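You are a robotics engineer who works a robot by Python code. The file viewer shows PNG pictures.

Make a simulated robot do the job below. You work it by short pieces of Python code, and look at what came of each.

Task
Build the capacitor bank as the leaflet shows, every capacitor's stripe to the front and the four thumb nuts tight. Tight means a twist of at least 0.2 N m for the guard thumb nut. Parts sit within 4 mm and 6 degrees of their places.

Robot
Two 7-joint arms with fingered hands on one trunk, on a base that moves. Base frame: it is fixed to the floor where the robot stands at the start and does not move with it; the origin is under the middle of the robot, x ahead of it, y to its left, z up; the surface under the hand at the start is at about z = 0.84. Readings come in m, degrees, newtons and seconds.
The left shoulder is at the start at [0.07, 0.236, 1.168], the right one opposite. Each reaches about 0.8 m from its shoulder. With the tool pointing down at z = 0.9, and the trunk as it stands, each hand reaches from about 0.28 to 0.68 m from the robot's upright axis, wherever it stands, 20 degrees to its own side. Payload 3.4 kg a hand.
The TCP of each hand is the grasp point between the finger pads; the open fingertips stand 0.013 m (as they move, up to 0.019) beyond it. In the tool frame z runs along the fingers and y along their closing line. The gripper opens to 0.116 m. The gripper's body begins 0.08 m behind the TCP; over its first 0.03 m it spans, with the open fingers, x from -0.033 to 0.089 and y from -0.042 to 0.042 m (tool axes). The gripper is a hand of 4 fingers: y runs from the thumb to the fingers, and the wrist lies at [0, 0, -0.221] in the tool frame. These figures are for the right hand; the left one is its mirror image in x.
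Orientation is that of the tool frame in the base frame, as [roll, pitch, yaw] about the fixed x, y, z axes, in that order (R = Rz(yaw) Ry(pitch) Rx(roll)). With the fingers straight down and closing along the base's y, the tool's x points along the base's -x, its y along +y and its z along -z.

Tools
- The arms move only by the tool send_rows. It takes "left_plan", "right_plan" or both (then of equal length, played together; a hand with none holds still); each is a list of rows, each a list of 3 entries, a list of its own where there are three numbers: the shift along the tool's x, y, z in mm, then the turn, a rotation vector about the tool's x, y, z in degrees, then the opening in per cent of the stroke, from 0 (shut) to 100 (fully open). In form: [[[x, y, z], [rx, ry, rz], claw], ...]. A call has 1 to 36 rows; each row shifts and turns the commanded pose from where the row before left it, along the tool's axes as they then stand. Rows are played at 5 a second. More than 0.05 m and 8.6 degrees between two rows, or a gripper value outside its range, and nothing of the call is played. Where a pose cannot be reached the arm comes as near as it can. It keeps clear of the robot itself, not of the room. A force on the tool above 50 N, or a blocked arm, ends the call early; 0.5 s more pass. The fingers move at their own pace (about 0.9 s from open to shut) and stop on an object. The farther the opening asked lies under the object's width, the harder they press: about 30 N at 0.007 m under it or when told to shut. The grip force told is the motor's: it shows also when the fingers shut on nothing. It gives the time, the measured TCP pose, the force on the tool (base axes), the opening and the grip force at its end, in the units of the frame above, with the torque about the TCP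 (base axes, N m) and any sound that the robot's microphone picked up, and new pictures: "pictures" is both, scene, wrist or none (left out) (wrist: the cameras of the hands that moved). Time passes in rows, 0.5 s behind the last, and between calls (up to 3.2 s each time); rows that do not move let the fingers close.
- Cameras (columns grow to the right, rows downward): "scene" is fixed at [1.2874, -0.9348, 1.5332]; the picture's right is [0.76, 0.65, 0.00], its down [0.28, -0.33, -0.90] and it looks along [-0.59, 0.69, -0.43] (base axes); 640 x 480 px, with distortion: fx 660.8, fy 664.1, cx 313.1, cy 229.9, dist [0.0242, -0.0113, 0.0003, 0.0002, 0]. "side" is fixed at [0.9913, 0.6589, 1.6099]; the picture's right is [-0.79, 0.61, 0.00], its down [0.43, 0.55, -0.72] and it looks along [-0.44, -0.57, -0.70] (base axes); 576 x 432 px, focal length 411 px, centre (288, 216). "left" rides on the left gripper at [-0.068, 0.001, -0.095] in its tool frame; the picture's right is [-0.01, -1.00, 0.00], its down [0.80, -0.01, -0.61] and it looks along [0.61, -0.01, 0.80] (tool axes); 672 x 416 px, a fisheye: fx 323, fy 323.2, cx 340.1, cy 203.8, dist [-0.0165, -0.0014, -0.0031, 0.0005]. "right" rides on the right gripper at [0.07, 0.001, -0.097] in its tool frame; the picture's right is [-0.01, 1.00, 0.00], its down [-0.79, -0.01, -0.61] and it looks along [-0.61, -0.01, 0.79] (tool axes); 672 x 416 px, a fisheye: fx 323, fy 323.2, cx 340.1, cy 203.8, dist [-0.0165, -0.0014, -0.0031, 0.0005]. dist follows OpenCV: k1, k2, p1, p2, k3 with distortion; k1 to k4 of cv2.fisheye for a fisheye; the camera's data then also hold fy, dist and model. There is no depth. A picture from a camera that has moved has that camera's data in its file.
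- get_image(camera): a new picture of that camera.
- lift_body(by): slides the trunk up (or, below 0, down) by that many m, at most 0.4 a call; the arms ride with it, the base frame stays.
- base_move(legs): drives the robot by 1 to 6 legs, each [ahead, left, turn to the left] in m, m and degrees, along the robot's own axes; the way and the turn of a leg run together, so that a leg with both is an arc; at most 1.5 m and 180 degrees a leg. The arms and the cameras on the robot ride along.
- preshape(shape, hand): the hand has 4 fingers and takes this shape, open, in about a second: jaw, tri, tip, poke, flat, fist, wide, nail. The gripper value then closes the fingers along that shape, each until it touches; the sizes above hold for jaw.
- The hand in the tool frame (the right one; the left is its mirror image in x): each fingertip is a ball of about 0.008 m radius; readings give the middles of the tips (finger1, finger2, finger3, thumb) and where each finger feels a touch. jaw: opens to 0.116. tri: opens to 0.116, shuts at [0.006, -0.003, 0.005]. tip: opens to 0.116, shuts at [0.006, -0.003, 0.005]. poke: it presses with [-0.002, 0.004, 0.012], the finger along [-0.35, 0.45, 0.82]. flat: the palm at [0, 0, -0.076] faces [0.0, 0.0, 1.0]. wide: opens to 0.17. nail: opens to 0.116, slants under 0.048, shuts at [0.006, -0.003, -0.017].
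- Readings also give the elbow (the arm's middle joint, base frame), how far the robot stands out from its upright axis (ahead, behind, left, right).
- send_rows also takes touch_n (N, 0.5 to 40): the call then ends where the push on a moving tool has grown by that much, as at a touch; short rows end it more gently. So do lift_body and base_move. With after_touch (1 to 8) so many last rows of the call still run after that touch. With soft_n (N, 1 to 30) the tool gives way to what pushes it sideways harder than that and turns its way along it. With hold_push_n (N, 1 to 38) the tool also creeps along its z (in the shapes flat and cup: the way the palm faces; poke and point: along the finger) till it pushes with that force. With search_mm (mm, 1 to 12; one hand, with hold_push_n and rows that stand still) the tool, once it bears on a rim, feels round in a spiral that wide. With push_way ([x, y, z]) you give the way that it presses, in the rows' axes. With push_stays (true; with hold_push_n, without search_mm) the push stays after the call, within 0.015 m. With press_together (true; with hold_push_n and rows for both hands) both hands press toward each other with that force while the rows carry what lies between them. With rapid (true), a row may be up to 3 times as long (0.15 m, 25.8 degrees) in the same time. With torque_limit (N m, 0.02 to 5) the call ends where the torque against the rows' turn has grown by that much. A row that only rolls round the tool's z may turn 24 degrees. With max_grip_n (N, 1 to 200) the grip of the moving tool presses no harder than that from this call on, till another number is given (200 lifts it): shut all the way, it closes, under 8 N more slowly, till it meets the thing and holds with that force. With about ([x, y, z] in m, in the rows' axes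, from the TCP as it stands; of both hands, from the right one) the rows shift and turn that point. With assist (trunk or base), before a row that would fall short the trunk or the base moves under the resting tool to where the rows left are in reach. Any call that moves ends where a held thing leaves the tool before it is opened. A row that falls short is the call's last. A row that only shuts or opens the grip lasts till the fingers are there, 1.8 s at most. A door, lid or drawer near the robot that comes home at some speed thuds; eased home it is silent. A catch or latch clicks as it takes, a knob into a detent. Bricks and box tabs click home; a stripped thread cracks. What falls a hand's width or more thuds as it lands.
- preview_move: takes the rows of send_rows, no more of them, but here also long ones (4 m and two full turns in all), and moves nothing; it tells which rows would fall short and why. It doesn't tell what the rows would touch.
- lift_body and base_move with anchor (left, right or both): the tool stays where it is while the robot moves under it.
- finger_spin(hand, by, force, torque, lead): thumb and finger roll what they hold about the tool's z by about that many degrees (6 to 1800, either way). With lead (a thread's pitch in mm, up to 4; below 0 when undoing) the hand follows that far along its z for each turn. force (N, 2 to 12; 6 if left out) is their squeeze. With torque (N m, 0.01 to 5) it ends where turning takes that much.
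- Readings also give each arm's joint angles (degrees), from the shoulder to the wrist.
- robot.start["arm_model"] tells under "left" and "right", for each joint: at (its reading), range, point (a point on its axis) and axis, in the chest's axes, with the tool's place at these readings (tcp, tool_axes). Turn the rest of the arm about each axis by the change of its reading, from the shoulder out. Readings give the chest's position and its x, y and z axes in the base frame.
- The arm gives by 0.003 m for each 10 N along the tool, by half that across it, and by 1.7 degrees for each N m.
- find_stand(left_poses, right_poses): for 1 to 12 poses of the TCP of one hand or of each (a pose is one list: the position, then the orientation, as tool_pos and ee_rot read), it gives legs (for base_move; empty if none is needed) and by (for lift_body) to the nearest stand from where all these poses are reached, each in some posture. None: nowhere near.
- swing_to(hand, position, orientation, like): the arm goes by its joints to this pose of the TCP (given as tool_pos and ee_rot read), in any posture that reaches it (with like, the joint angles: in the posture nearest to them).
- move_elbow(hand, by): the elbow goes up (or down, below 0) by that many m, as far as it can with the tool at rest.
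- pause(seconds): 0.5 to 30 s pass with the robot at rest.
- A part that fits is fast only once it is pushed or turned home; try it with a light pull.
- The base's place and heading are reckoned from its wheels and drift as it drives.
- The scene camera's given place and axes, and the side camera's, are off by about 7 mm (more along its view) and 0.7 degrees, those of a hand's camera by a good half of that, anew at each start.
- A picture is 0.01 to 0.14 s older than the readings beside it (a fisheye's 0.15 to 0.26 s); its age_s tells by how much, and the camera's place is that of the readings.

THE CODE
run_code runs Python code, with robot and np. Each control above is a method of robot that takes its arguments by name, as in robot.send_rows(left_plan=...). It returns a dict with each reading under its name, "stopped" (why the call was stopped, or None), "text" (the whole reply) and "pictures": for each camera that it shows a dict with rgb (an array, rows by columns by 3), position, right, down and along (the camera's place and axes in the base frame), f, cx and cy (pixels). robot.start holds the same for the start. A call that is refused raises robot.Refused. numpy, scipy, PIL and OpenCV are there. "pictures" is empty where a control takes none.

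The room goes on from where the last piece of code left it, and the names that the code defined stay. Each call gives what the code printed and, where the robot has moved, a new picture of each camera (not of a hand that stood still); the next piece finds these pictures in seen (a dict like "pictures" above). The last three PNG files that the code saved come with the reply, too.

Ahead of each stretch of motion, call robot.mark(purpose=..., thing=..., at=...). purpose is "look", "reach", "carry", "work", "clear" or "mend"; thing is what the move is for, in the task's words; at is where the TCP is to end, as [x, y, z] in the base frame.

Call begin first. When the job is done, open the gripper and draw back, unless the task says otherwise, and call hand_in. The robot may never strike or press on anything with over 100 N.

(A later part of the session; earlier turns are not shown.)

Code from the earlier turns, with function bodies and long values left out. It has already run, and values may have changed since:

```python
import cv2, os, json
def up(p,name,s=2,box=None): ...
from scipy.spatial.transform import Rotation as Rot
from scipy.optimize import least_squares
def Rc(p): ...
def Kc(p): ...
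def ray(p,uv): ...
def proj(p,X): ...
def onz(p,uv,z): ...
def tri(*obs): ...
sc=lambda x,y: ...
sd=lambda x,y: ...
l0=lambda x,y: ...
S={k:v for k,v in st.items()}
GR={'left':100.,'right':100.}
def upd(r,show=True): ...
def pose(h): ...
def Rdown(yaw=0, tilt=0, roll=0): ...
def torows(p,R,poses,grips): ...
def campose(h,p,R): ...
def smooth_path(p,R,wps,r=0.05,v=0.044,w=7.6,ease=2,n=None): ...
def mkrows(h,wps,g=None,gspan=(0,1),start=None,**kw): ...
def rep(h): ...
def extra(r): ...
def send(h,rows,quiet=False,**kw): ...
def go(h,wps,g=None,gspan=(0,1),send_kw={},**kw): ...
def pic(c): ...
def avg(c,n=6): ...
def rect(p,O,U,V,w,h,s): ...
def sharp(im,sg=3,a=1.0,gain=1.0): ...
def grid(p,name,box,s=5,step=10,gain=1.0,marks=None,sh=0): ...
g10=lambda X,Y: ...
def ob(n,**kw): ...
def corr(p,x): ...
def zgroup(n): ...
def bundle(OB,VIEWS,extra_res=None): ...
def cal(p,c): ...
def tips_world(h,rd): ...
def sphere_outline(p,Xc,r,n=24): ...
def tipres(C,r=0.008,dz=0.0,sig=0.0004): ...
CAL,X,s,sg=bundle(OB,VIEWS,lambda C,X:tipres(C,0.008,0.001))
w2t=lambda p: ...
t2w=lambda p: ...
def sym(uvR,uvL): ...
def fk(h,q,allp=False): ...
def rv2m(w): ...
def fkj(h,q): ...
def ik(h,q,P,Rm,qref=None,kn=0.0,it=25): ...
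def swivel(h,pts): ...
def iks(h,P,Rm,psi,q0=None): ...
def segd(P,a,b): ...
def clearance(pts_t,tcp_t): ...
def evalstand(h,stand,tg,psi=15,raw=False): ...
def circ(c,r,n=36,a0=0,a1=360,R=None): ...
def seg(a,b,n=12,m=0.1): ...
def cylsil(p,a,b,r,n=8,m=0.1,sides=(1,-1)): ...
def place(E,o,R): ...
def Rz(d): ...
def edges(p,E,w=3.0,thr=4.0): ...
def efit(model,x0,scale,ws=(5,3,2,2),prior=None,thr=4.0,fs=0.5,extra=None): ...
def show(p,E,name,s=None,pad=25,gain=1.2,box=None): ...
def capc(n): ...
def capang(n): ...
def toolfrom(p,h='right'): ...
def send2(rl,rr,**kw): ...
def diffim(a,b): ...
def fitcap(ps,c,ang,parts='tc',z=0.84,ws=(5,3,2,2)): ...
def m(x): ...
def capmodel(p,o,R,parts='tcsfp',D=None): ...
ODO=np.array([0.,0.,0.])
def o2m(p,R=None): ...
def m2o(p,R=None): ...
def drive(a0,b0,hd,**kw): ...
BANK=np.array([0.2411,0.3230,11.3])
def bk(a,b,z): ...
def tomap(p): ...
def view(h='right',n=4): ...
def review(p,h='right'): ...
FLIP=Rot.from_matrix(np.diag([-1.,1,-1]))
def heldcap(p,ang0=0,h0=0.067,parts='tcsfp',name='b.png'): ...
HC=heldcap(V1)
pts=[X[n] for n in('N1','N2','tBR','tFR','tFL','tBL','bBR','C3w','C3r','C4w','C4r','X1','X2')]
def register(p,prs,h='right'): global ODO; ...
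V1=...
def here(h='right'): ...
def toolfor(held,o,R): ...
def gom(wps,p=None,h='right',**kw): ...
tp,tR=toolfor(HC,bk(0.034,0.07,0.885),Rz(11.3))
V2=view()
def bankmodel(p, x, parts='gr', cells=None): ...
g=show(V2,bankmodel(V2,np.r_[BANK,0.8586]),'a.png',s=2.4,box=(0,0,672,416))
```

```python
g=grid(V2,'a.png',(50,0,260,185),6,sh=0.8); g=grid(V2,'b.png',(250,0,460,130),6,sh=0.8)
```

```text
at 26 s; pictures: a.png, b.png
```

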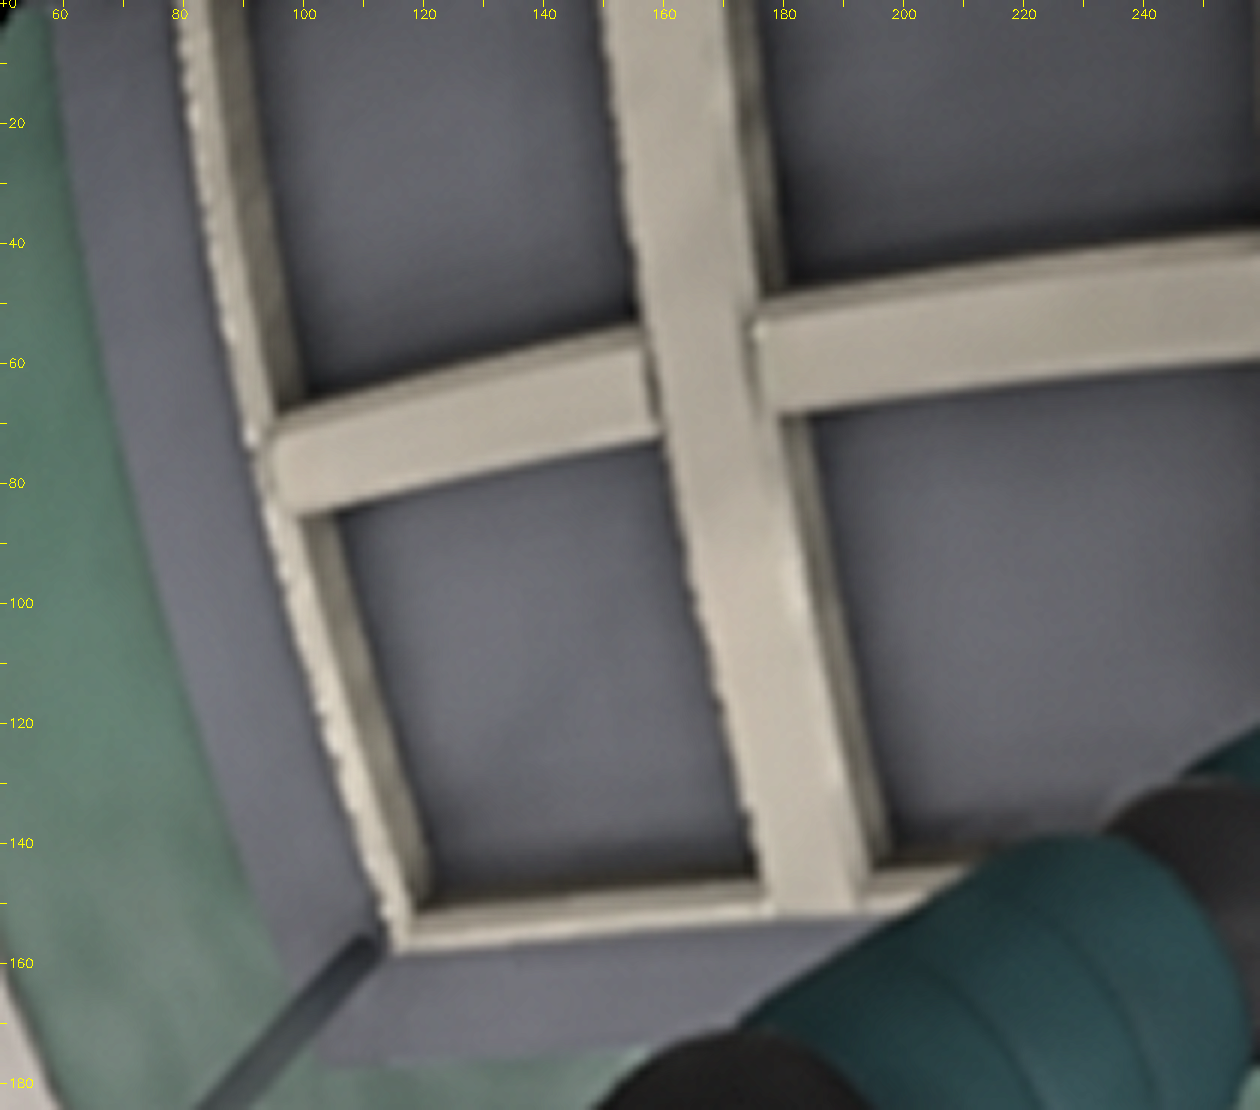

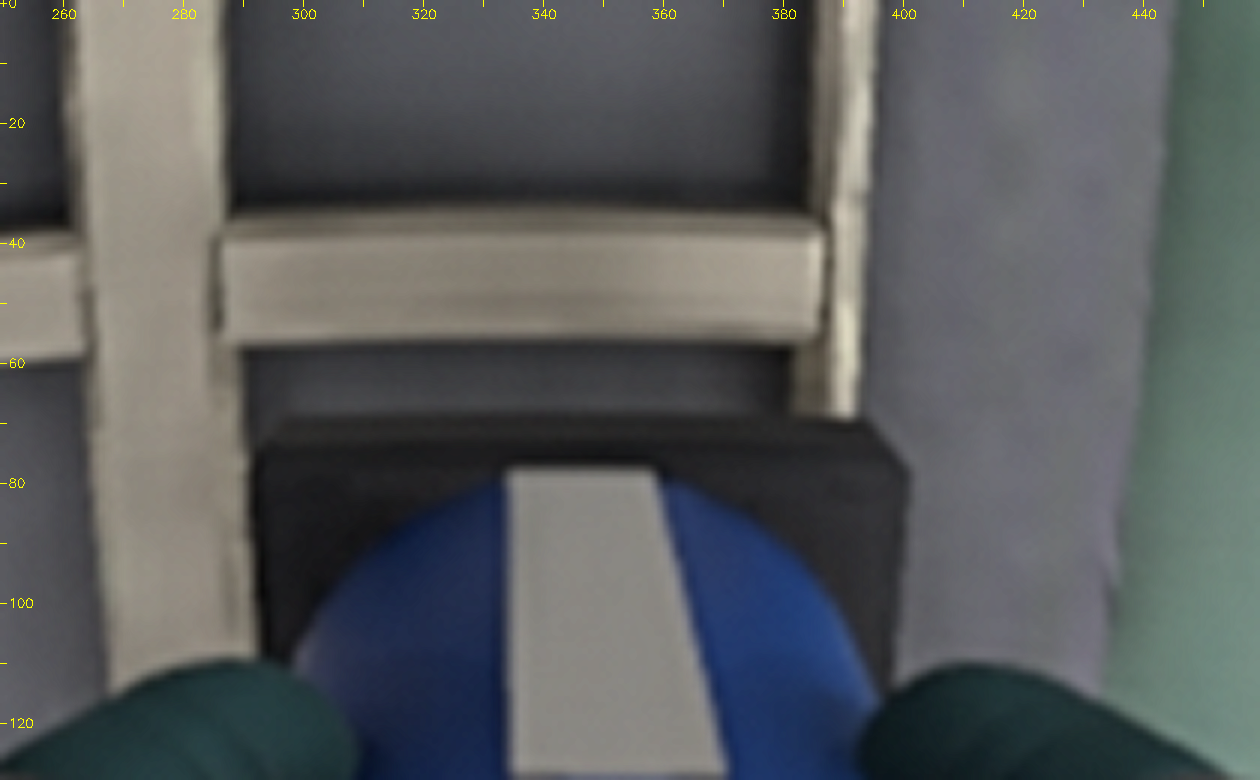

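```python
BD=dict(hp=0.028,wh=0.008,ow=0.004)
def px(p,P):
    uv=proj(p,P); H,W=p['rgb'].shape[:2]
    return p['rgb'][np.clip(uv[:,1].round().astype(int),0,H-1),np.clip(uv[:,0].round().astype(int),0,W-1)].astype(float)
def bankedges(p,x,D=None,withwall=False):
    D=D or BD; o=np.array([x[0],x[1],x[3]]); R=Rz(x[2]); v=Rz(-BANK[2]).apply(p['position']-np.r_[BANK[:2],0]); E=[];Wp=[];N=[]
    hp,wh,ow=D['hp'],D['wh'],D['ow']
    def face(a,b,n,m=0.12,k=7):
        a=np.array(a);b=np.array(b); n=np.array(n,float); vis=(v[:2]-np.round((a+b)/2,3))@n>0; z=-wh if vis else -0.0004
        e=seg(np.r_[a,z],np.r_[b,z],k,m); E.append(e); w=e.copy(); w[:,:2]-=n*0.002; w[:,2]=0; Wp.append(w); w=e.copy(); w[:,:2]+=n*0.004; N.append(w)
    for a in(-0.034,0.034):
        for b in(-0.07,0,0.07):
            face((a-hp,b-hp),(a-hp,b+hp),(1,0)); face((a+hp,b-hp),(a+hp,b+hp),(-1,0)); face((a-hp,b-hp),(a+hp,b-hp),(0,1)); face((a-hp,b+hp),(a+hp,b+hp),(0,-1))
    A_,B_=0.034+hp+ow,0.07+hp+ow
    face((A_,-B_),(A_,B_),(1,0),0.04,20);face((-A_,-B_),(-A_,B_),(-1,0),0.04,20);face((-A_,B_),(A_,B_),(0,1),0.05,14);face((-A_,-B_),(A_,-B_),(0,-1),0.05,14)
    E=place(np.vstack(E),o,R)
    return (E,place(np.vstack(Wp),o,R)[:,:3],place(np.vstack(N),o,R)[:,:3]) if withwall else E
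def bankmask(p,x):
    E,Wp,N=bankedges(p,x,withwall=True); c=px(p,Wp); d=px(p,N)
    return (c[:,0]-c[:,2]>9)&(c[:,0]>100)&(d[:,2]-d[:,0]>0)&(d[:,2]-d[:,0]<25)&(d[:,0]>45)&(abs(d[:,1]-d[:,0])<8)
def fitbank(p,x0=None,name='a.png',zs=0.002):
    x=np.r_[BANK,0.8586] if x0 is None else np.array(x0)
    mk=bankmask(p,x); x=efit(lambda x:[(p,bankedges(p,x)[mk])],x,[1e-3,1e-3,1,1e-3],(6,4,3),prior=[.02,.02,3,zs])
    mk=bankmask(p,x); x=efit(lambda x:[(p,bankedges(p,x)[mk])],x,[1e-3,1e-3,1,1e-3],(3,2),prior=[.02,.02,3,zs])
    print('bank',x)
    if name: show(p,bankedges(p,x)[mk],name)
    return x,mk
x,mk=fitbank(V2)
y=efit(lambda y:[(V2,bankedges(V2,y,dict(hp=y[4],wh=y[5],ow=y[6]))[mk])],np.r_[x,0.028,0.008,0.004],[1e-3,1e-3,1,1e-3,1e-3,1e-3,1e-3],(3,2,2)); print(y)
show(V2,bankedges(V2,y,dict(hp=y[4],wh=y[5],ow=y[6]))[mk],'a.png')
HC=heldcap(V2,h0=0.0652); print(V2['tp']+V2['tR'].apply(HC[0]),(V2['tR']*HC[1]).as_euler('xyz',degrees=True))
```

```text
fit n=107/125 med|r|=0.26 inl=0.82 sd [0.0001 0.0001 0.0659 0.0002]
fit n=114/140 med|r|=0.23 inl=0.90 sd [0.0001 0.0001 0.0597 0.0002]
bank [ 0.243   0.3246 11.1505  0.8613]
a.png box (54, 0, 420, 182) s 3.278688524590164
fit n=109/140 med|r|=0.17 inl=0.94 sd [0.0001 0.0002 0.0522 0.0006 0.0001 0.0005 0.0004]
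[ 0.2434  0.3239 11.1267  0.8598  0.028   0.0077  0.005 ]
a.png box (53, 0, 420, 182) s 3.2697547683923704
fit n=94/102 med|r|=0.18 inl=0.79 sd [0.0001 0.     0.0001 0.0761 0.077  0.2315]
held cap [-0.0002  0.0004  0.0653 -0.8485  0.4362 -0.6054]
b.png box (261, 43, 442, 298) s 3.5294117647058822
[0.2627 0.4043 0.8827] [ 0.115   0.0361 11.2382]
at 26 s; pictures: a.png, b.png
```

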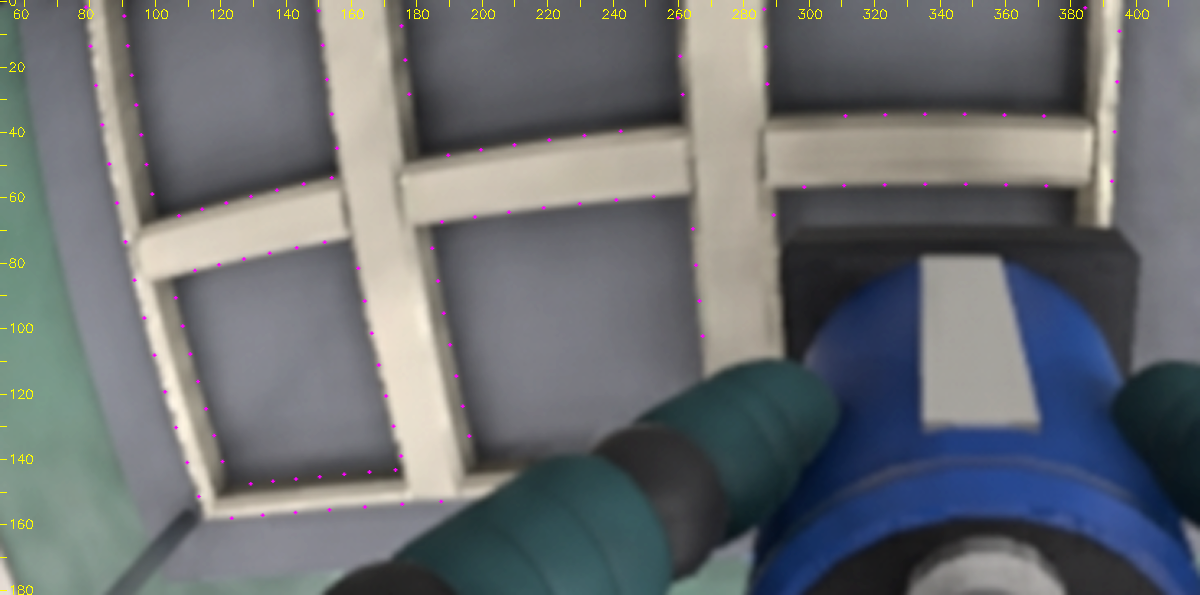

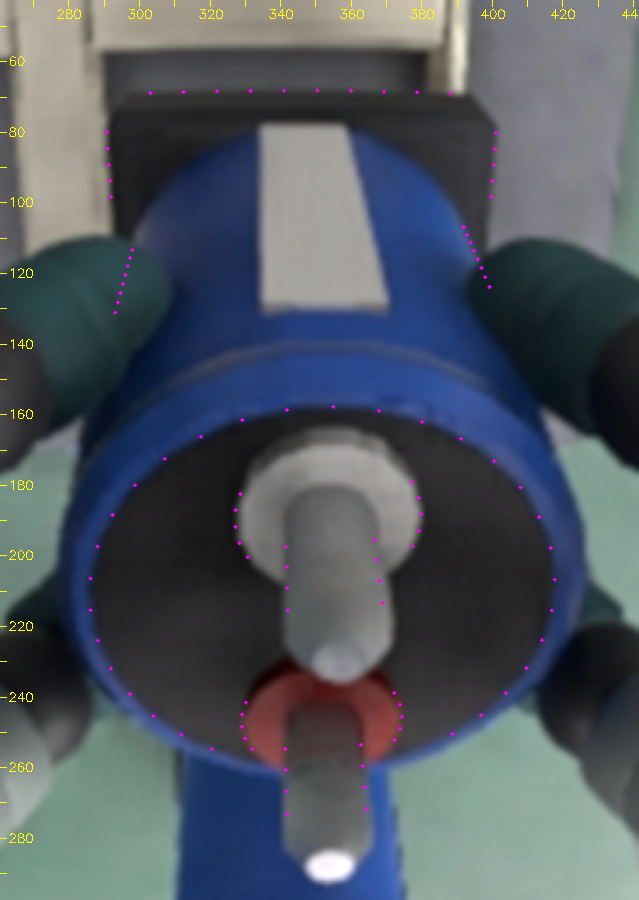

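```python
BD=dict(hp=0.028,wh=0.008,ow=0.005)
def bkx(x,a,b,z): return Rz(x[2]).apply([a,b,0])+[x[0],x[1],x[3]+z]
def caperr(p,HC,x,a,b):
    o=p['tp']+p['tR'].apply(HC[0]); R=p['tR']*HC[1]
    e=Rz(-x[2]).apply(o-bkx(x,a,b,0))*1000; er=(Rz(-x[2])*R).as_euler('xyz',degrees=True); print('foot - pocket (mm, over wall top)',e.round(1),'deg',er.round(2)); return e,er
xb=y[:4]; caperr(V2,HC,xb,0.034,0.07)
tp,tR=toolfor(HC,bkx(xb,0.034,0.07,0.004),Rz(xb[2]))
r=gom([(tp+[0,0,0.008],tR,0.006),(tp,tR)],V2,v=0.012,ease=1)
V3=view(); print(V3['tp'],tp); xb,mk=fitbank(V3,xb); HC=heldcap(V3,h0=0.0652); caperr(V3,HC,xb,0.034,0.07)
```

```text
foot - pocket (mm, over wall top) [ 0.5  5.2 22.9] deg [0.12 0.04 0.11]
t 27.3 stopped None
right pos [0.252, 0.4003, 0.9293] rot [179.1, 0.3, -167.0] F [-0.5, -0.3, -1.4] T [0.01, 0.03, 0.01] w 0.0329 gf 30.4 q [72.5, 13.9, -100.6, 83.2, 73.4, -73.1, 32.2] elb [0.435, 0.1713, 1.2445]
  > right joints allow a turn about the tool's z of: [170.0, -200.0]
[0.262  0.3953 0.9296] [0.2631 0.3987 0.9291]
fit n=79/95 med|r|=0.20 inl=0.96 sd [0.0001 0.0001 0.0945 0.0001]
fit n=108/127 med|r|=0.25 inl=0.98 sd [0.0001 0.0001 0.0609 0.0001]
bank [ 0.2422  0.3233 10.876   0.859 ]
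a.png box (45, 0, 442, 195) s 3.022670025188917
fit n=95/102 med|r|=0.34 inl=0.65 sd [0.0001 0.0001 0.0002 0.1014 0.0936 0.2888]
held cap [ 0.0006  0.0004  0.065  -0.7949  1.7401 -0.6136]
b.png box (260, 39, 442, 298) s 3.474903474903475
foot - pocket (mm, over wall top) [-3.2 -2.5  5.6] deg [0.16 1.41 0.28]
at 27 s; pictures: scene, right, side, a.png, b.png
```

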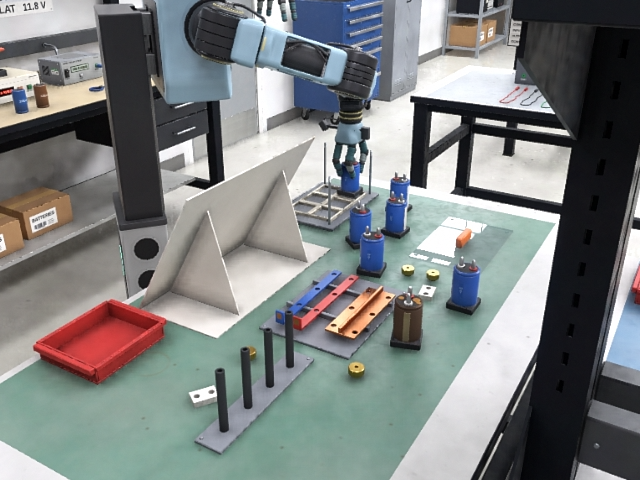

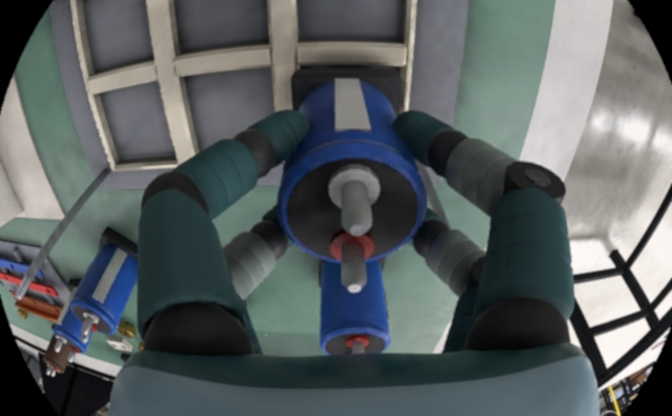

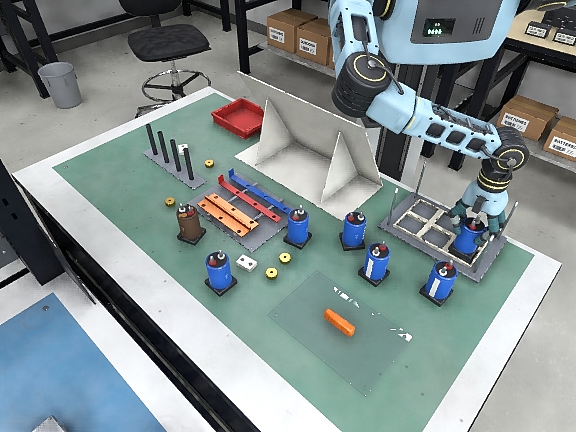

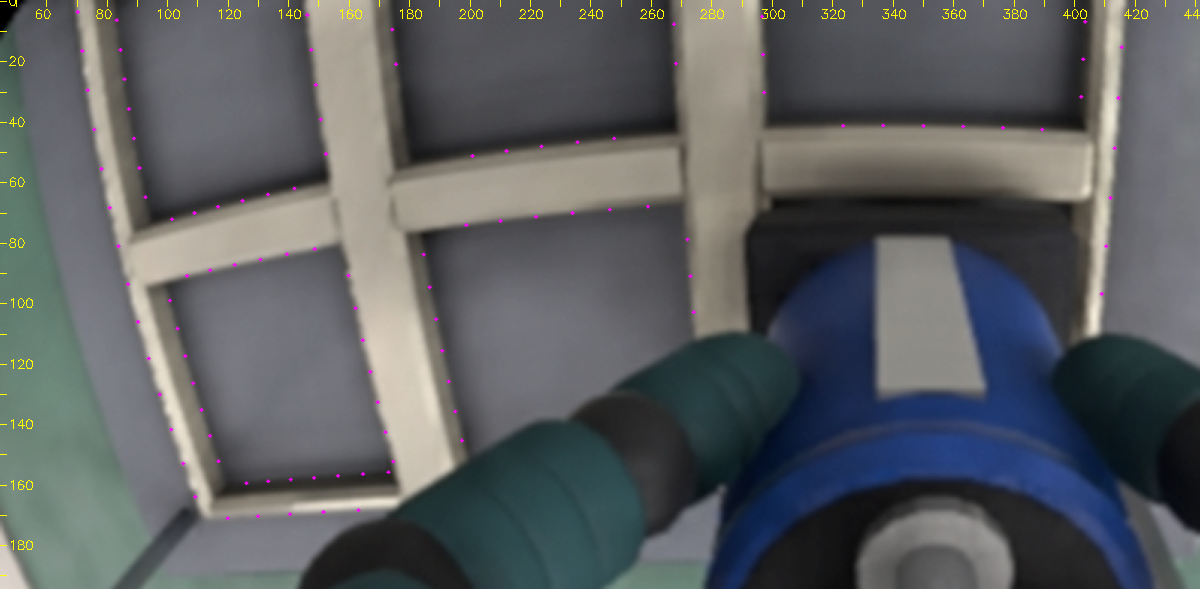

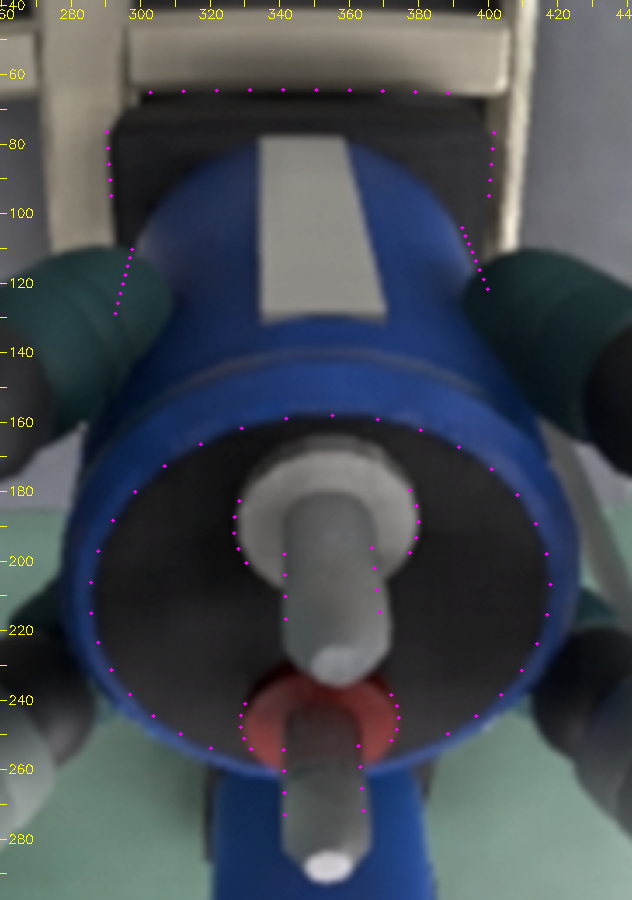

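```python
HC=heldcap(V2,h0=0.0652,name='c.png'); os.remove('c.png')
caperr(V3,HC,xb,0.034,0.07)
V3b=view(); print(V3b['tp']); xb,mk=fitbank(V3b,xb,name=None); caperr(V3b,HC,xb,0.034,0.07)
r=upd(robot.pause(seconds=0.5)); rep('right')
V3c=view(); print(V3c['tp']); xb,mk=fitbank(V3c,xb,name=None); caperr(V3c,HC,xb,0.034,0.07)
```

```text
fit n=94/102 med|r|=0.18 inl=0.79 sd [0.0001 0.     0.0001 0.0761 0.077  0.2315]
held cap [-0.0002  0.0004  0.0653 -0.8485  0.4362 -0.6054]
c.png box (261, 43, 442, 298) s 3.5294117647058822
foot - pocket (mm, over wall top) [-0.9 -2.5  5.2] deg [0.12 0.1  0.27]
[0.262  0.3953 0.9296]
fit n=115/132 med|r|=0.24 inl=0.96 sd [0.0001 0.0001 0.0534 0.0001]
fit n=112/132 med|r|=0.24 inl=0.99 sd [0.0001 0.0001 0.0593 0.0001]
bank [ 0.2422  0.3233 10.8757  0.859 ]
foot - pocket (mm, over wall top) [-0.9 -2.5  5.2] deg [0.12 0.1  0.27]
t 27.8 stopped None
right pos [0.252, 0.4002, 0.9293] rot [179.1, 0.3, -167.0] F [0.2, -0.1, -2.9] T [-0.01, 0.04, -0.03] w 0.0329 gf 30.2 q [72.5, 13.9, -100.6, 83.2, 73.4, -73.1, 32.2] elb [0.435, 0.1713, 1.2445]
[0.262  0.3952 0.9296]
fit n=115/133 med|r|=0.24 inl=0.96 sd [0.0001 0.0001 0.0528 0.0001]
fit n=111/132 med|r|=0.21 inl=0.98 sd [0.0001 0.0001 0.0579 0.0001]
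bank [ 0.2422  0.3234 10.9018  0.8594]
foot - pocket (mm, over wall top) [-0.9 -2.7  4.8] deg [0.11 0.11 0.24]
at 28 s; pictures: scene, side
```

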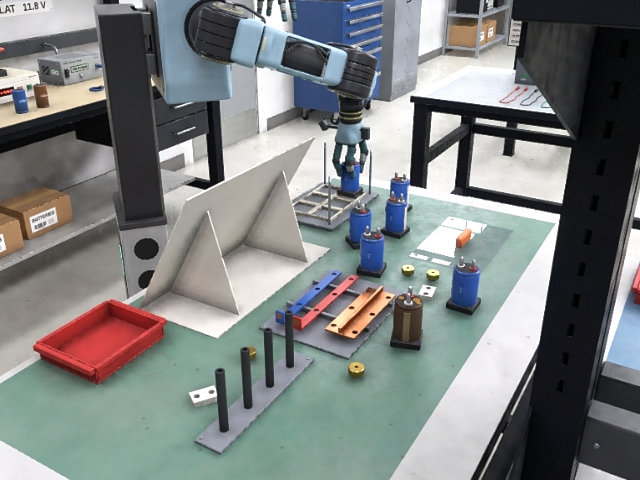

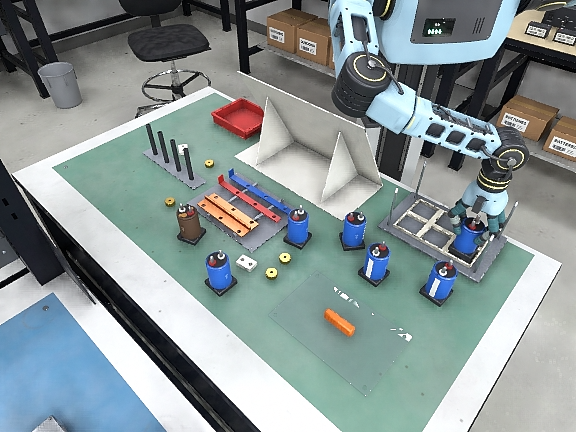

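```python
def lower(p,tp,tR,dz_total,first=0.002,step=0.004,touch=4,h='right',**kw):
    """from picture pose p: go sideways to tp (sinking by first), then straight down by dz_total"""
    z0=p['tp'][2]; poses=[(np.r_[tp[:2],z0-first],tR)]; n=int(np.ceil((dz_total-first)/step))
    for k in range(1,n+1): poses.append((np.r_[tp[:2],z0-first-(dz_total-first)*k/n],tR))
    z1=S[h+'_tool_pos'][2]
    r=send(h,torows(p['tp'],p['tR'],poses,[GR[h]]*len(poses)),touch_n=touch,**kw); print('sank mm',round((z1-S[h+'_tool_pos'][2])*1000,1)); return r
tp,tR=toolfor(HC,bkx(xb,0.034,0.07,0.004),Rz(xb[2]))
r=lower(V3c,tp,tR,0.0048+0.008+0.003,first=0.001)
V4=view(); xb,mk=fitbank(V4,xb); caperr(V4,HC,xb,0.034,0.07)
```

```text
t 29.1 stopped stopped in row 4 (right hand): the force on the tool changed by as much as was asked; the commanded pose now lies on the row's line, as far along as the tool got
right pos [0.253, 0.4019, 0.9229] rot [179.3, 0.6, -167.3] F [-1.4, 0.3, -3.1] T [0.03, 0.15, 0.02] w 0.0334 gf 30.0 q [71.9, 13.2, -100.6, 81.6, 73.1, -73.0, 31.8] elb [0.4319, 0.1701, 1.2419]
  > right joints allow a turn about the tool's z of: [170.0, -200.0]
  > stopped in row 4 (right hand): the force on the tool changed by as much as was asked; the commanded pose now lies on the row's line, as far along as the tool got
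sank mm 6.4
fit n=113/128 med|r|=0.27 inl=0.95 sd [0.0001 0.0001 0.0539 0.0001]
fit n=109/130 med|r|=0.25 inl=0.96 sd [0.0001 0.0001 0.0613 0.0001]
bank [ 0.2429  0.3245 10.8921  0.861 ]
a.png box (36, 0, 440, 199) s 2.9702970297029703
foot - pocket (mm, over wall top) [ 0.9 -0.4 -1.1] deg [-0.17 -0.19 -0.03]
at 29 s; pictures: scene, right, side, a.png
```

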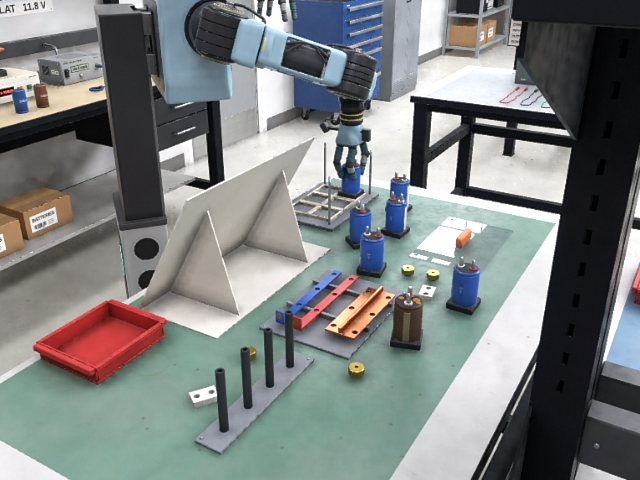

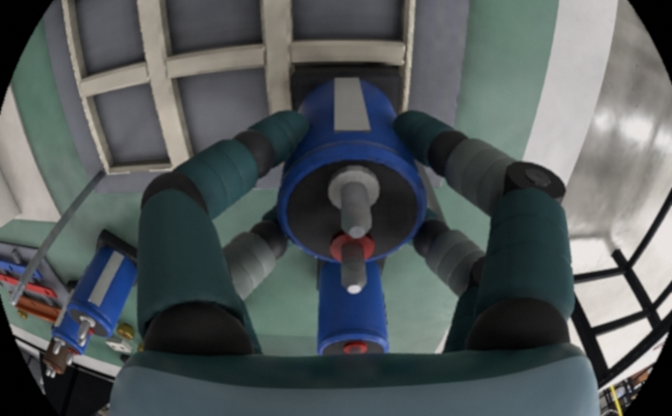

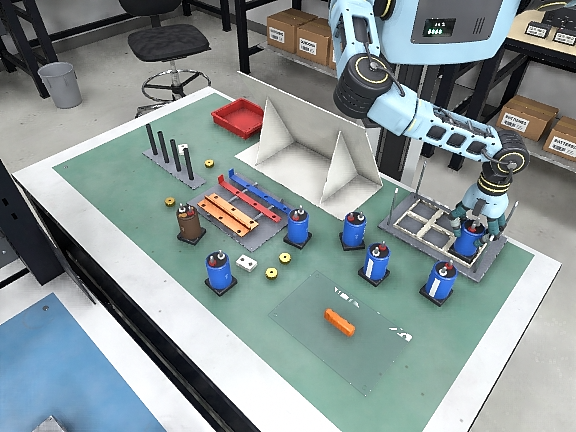

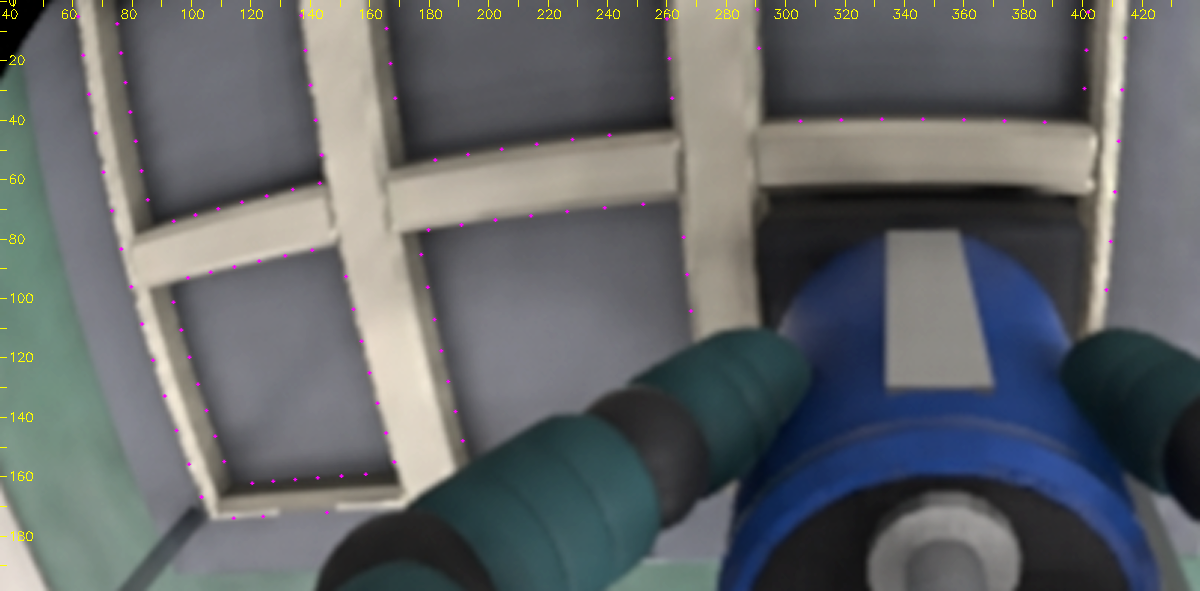

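```python
tp=V4['tp']+Rz(xb[2]).apply([-0.0012,0.0003,0])
r=lower(V4,tp,V4['tR'],0.010,first=0.0005,step=0.003,touch=5)
V5=view(); xb,mk=fitbank(V5,xb); caperr(V5,HC,xb,0.034,0.07)
```

```text
t 31.0 stopped stopped in row 5 (right hand): the force on the tool changed by as much as was asked; the commanded pose now lies on the row's line, as far along as the tool got
right pos [0.2526, 0.4017, 0.9176] rot [179.4, 0.7, -167.3] F [-0.4, 2.1, -0.2] T [0.02, 0.09, 0.02] w 0.0329 gf 30.4 q [71.2, 12.7, -100.9, 80.8, 72.5, -72.5, 31.8] elb [0.4347, 0.1717, 1.2364]
  > right joints allow a turn about the tool's z of: [170.0, -200.0]
  > stopped in row 5 (right hand): the force on the tool changed by as much as was asked; the commanded pose now lies on the row's line, as far along as the tool got
sank mm 5.3
fit n=78/95 med|r|=0.24 inl=0.95 sd [0.0001 0.0001 0.0905 0.0001]
fit n=103/125 med|r|=0.24 inl=0.94 sd [0.0001 0.0001 0.0655 0.0001]
bank [ 0.2424  0.3243 10.8359  0.8595]
a.png box (31, 0, 443, 204) s 2.912621359223301
foot - pocket (mm, over wall top) [ 0.1 -0.7 -6.9] deg [-0.18 -0.26 -0.1 ]
at 31 s; pictures: scene, right, side, a.png
```

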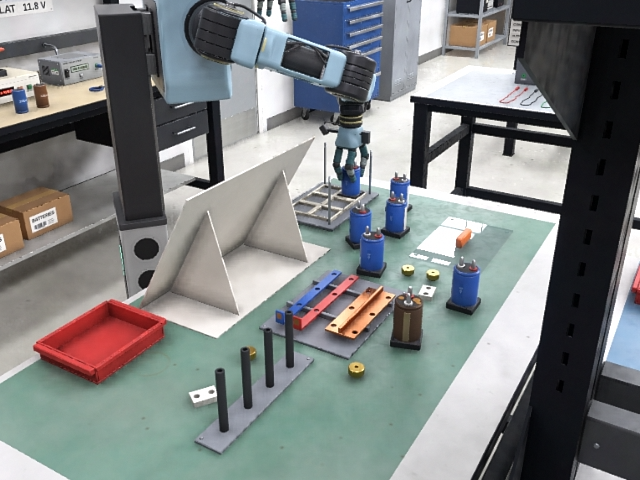

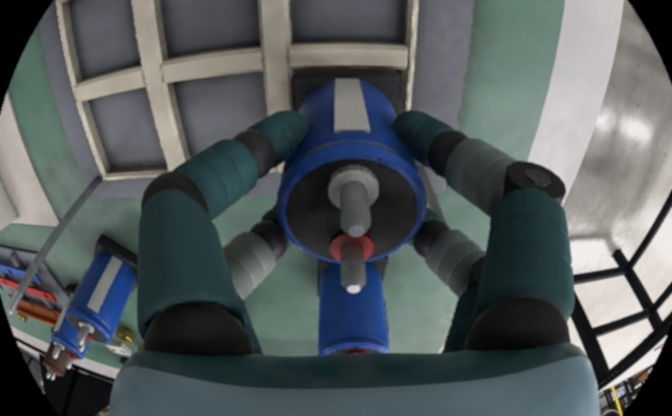

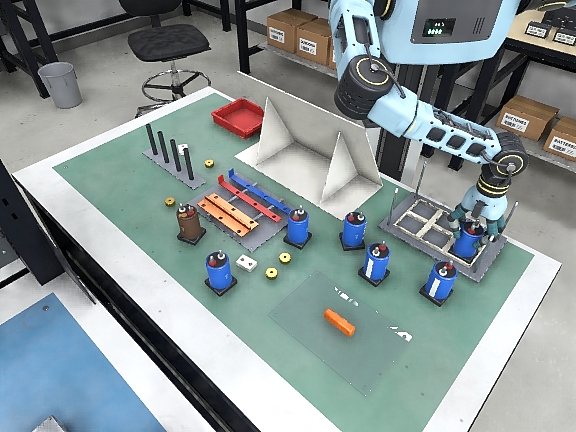

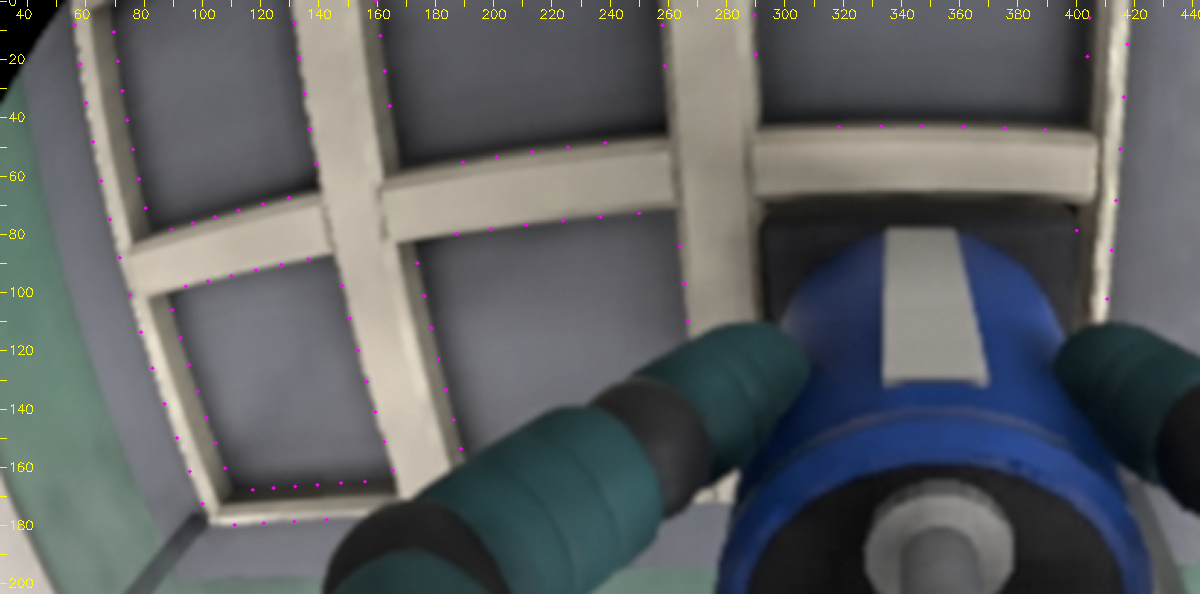

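```python
XB=xb.copy()
def rows_from(p0,R0,wps,g0,g=None,gspan=(0,1),**kw):
    poses,u=smooth_path(p0,R0,wps,**kw); g=g0 if g is None else g
    f=np.clip((np.arange(1,len(poses)+1)/len(poses)-gspan[0])/max(gspan[1]-gspan[0],1e-6),0,1)
    return torows(p0,R0,poses,g0+(g-g0)*f)
def chk(rows,h='right'):
    t=robot.preview_move(**{h+'_plan':rows[:36]})['text'].split('\n')[0]
    if not t.startswith('every row'): raise RuntimeError(t)
def leave_to(p,gopen,zup,wps,g,mark_clear,mark_reach,gspan=(0.45,0.9),**kw):
    """open, rise straight to zup, flow on along wps"""
    robot.mark(purpose='clear',thing=mark_clear,at=[float(v) for v in m2o(np.r_[p['tp'][:2],zup])])
    send('right',[[[0,0,0],[0,0,0],gopen]],quiet=True)
    rows=rows_from(p['tp'],p['tR'],[(np.r_[p['tp'][:2],zup],p['tR'],0.02)]+wps,gopen,g,gspan,w=8.2,**kw); chk(rows)
    robot.mark(purpose='reach',thing=mark_reach[0],at=[float(v) for v in m2o(mark_reach[1])])
    return send('right',rows)
c=capc('C2'); ang=capang('C2'); print(c,ang); yw=ang+90
r=leave_to(V5,45,1.02,[(np.r_[c[:2],1.02],Rdown(yw+8),0.03),(np.r_[c[:2],0.985],Rdown(yw))],66,'capacitor',('capacitor',np.r_[c[:2],0.907]))
V=view(); x,M=fitcap([V],c,ang,'tcfp',ws=(9,6,4,3,2)); print(x,V['tp']); show(V,M[0][1],'a.png')
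```

```text
[0.4706 0.3073 0.9434] -173.0836593054771
t 35.9 stopped None
right pos [0.464, 0.3143, 0.9848] rot [-179.9, 0.2, 98.2] F [-0.3, -0.4, 0.1] T [0.02, -0.02, 0.02] w 0.0761 gf 0.0 q [73.2, 52.3, -90.9, 99.9, 77.4, -78.0, 102.7] elb [0.5445, 0.0256, 1.2769]
  > right joints allow a turn about the tool's z of: [70.0, -270.0]
fit n=86/86 med|r|=0.42 inl=0.81 sd [0.0001 0.0001 0.3569]
[   0.4737    0.3083 -173.1725] [0.4733 0.3038 0.9857]
a.png box (282, 12, 413, 166) s 5.8441558441558445
at 36 s; pictures: scene, right, side, a.png
```

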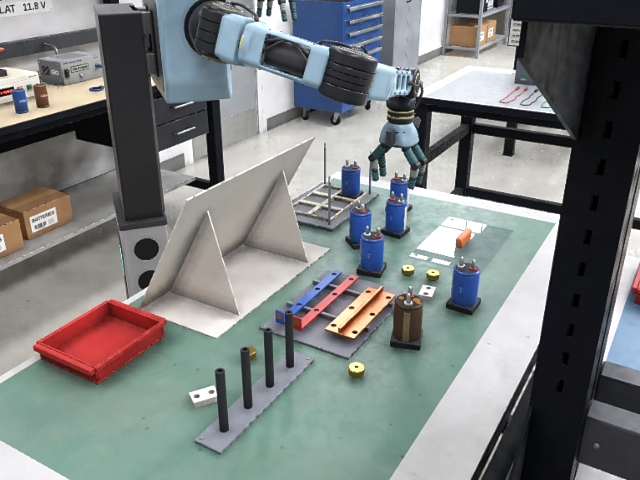

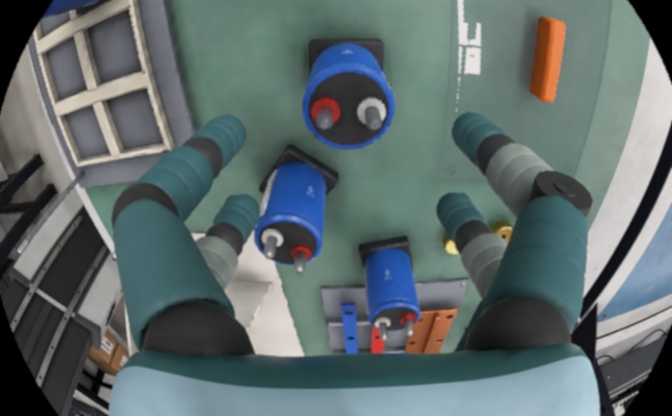

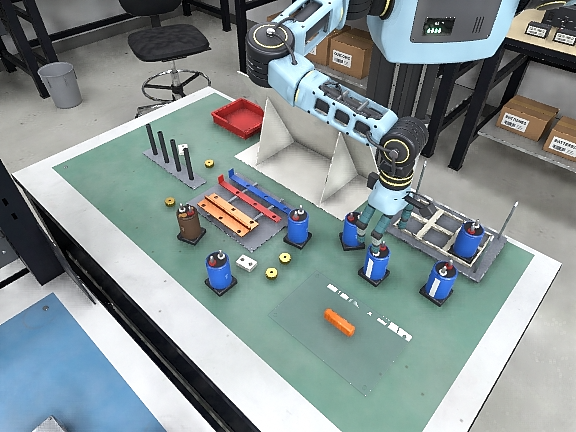

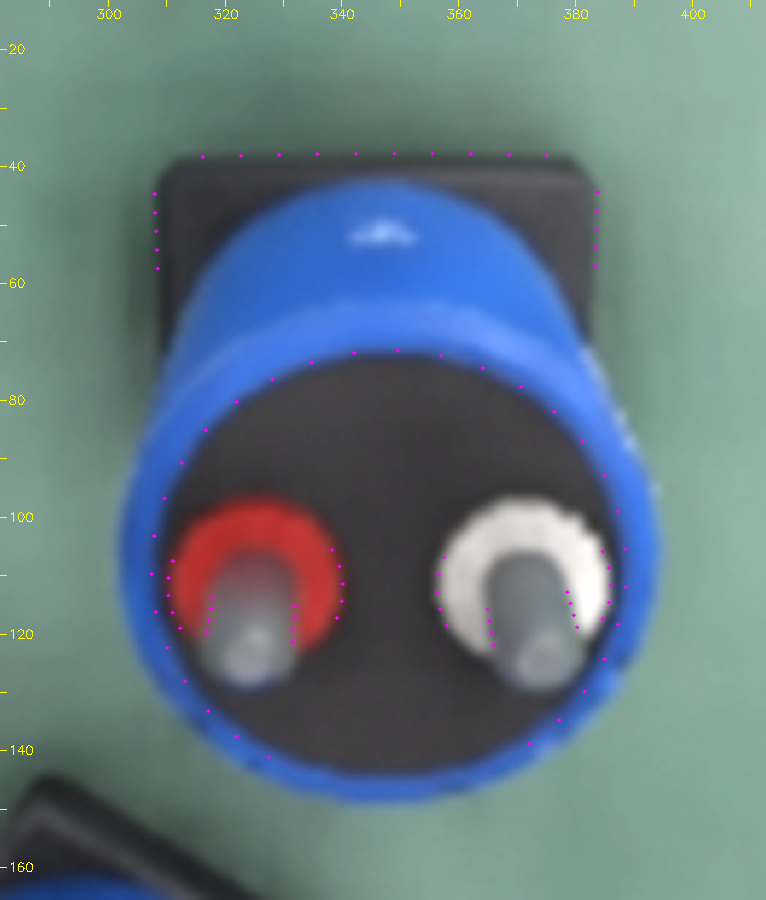

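```python
Vb=view(); xx,M=fitcap([Vb],x,x[2],'tcfp'); print(xx,Vb['tp']); V=Vb; x=xx
def nominal_held(rel): return (np.array([0,0,0.066]),FLIP*Rz(rel))
def grab_cap(V,x,yw,zg=0.906):
    tgt=np.r_[x[:2],zg]; robot.mark(purpose='reach',thing='capacitor',at=[float(v) for v in m2o(tgt)])
    rows=rows_from(V['tp'],V['tR'],[(tgt+[0,0,0.04],Rdown(yw),0.02),(tgt,Rdown(yw))],GR['right'],52,(0.6,1),v=0.03)
    r=send('right',rows+[[[0,0,0],[0,0,0],20]]); print(S['right_fingertips'])
    assert r['stopped'] is None and 0.028<S['right_grip_width']<0.04
    return tgt,Rdown(yw)
def carry(p0,R0,wps,thing,at,**kw):
    rows=rows_from(p0,R0,wps,GR['right'],w=8.2,**kw); chk(rows); print('rows',len(rows))
    robot.mark(purpose='carry',thing=thing,at=[float(v) for v in m2o(at)]); return send('right',rows)
yw=x[2]+90
p0,R0g=grab_cap(V,x,yw)
tp=bkx(XB,0.034,0.0,0.014+0.066); yp=XB[2]+90
r=carry(p0,R0g,[(p0+[0,0,0.03],Rdown(yw),0.015),(p0+[-0.01,0,0.07],Rdown(yw+50),0.03),(bkx(XB,0.13,-0.03,0.125),Rdown(yw+125),0.04),(tp+[0.004,0,0.04],Rdown(yp),0.02),(tp,Rdown(yp))],'capacitor',tp-[0,0,0.022],ease=3)
V=view(); xb,mk=fitbank(V,XB); HC=heldcap(V,-90,0.066); caperr(V,HC,xb,0.034,0.0); print(V['tp'],tp)
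```

```text
fit n=86/86 med|r|=0.42 inl=0.81 sd [0.0001 0.0001 0.3611]
[   0.4737    0.3083 -173.1348] [0.4733 0.3038 0.9857]
t 38.4 stopped None
right pos [0.4622, 0.3177, 0.9025] rot [179.8, 0.1, 98.3] F [0.7, 0.3, -0.3] T [0.05, 0.03, 0.01] w 0.0338 gf 30.2 q [66.8, 46.5, -95.4, 90.3, 72.6, -68.2, 101.5] elb [0.5282, 0.0434, 1.244]
  > right joints allow a turn about the tool's z of: [70.0, -270.0]
[[0.0189, 0.0237, 0.0044], [-0.0187, 0.0231, 0.0041], [-0.0188, -0.0222, 0.0037], [0.0184, -0.0222, 0.0034]]
rows 27
t 44.4 stopped None
right pos [0.2639, 0.3383, 0.9383] rot [179.9, 0.3, -78.0] F [1.3, -0.2, -1.8] T [0.01, -0.02, -0.01] w 0.034 gf 29.8 q [76.1, 24.4, -105.4, 101.0, 72.4, -71.9, -49.1] elb [0.4786, 0.1413, 1.2615]
  > right joints allow a turn about the tool's z of: [270.0, -120.0]
fit n=69/84 med|r|=0.14 inl=0.94 sd [0.0001 0.0001 0.0692 0.0002]
fit n=76/98 med|r|=0.15 inl=0.87 sd [0.0001 0.0001 0.0732 0.0002]
bank [ 0.2406  0.3239 10.879   0.8592]
a.png box (252, 0, 541, 254) s 3.543307086614173
fit n=92/102 med|r|=0.25 inl=0.70 sd [0.0001 0.0001 0.0002 0.1102 0.0858 0.3704]
held cap [ -0.0004   0.0005   0.0624  -0.6448   0.7231 -89.0327]
b.png box (260, 44, 444, 286) s 3.71900826446281
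foot - pocket (mm, over wall top) [-2.2  2.9 18.4] deg [-0.37 -0.55  0.87]
[0.2712 0.3327 0.94  ] [0.2758 0.3307 0.9395]
at 44 s; pictures: scene, right, side, a.png, b.png
```

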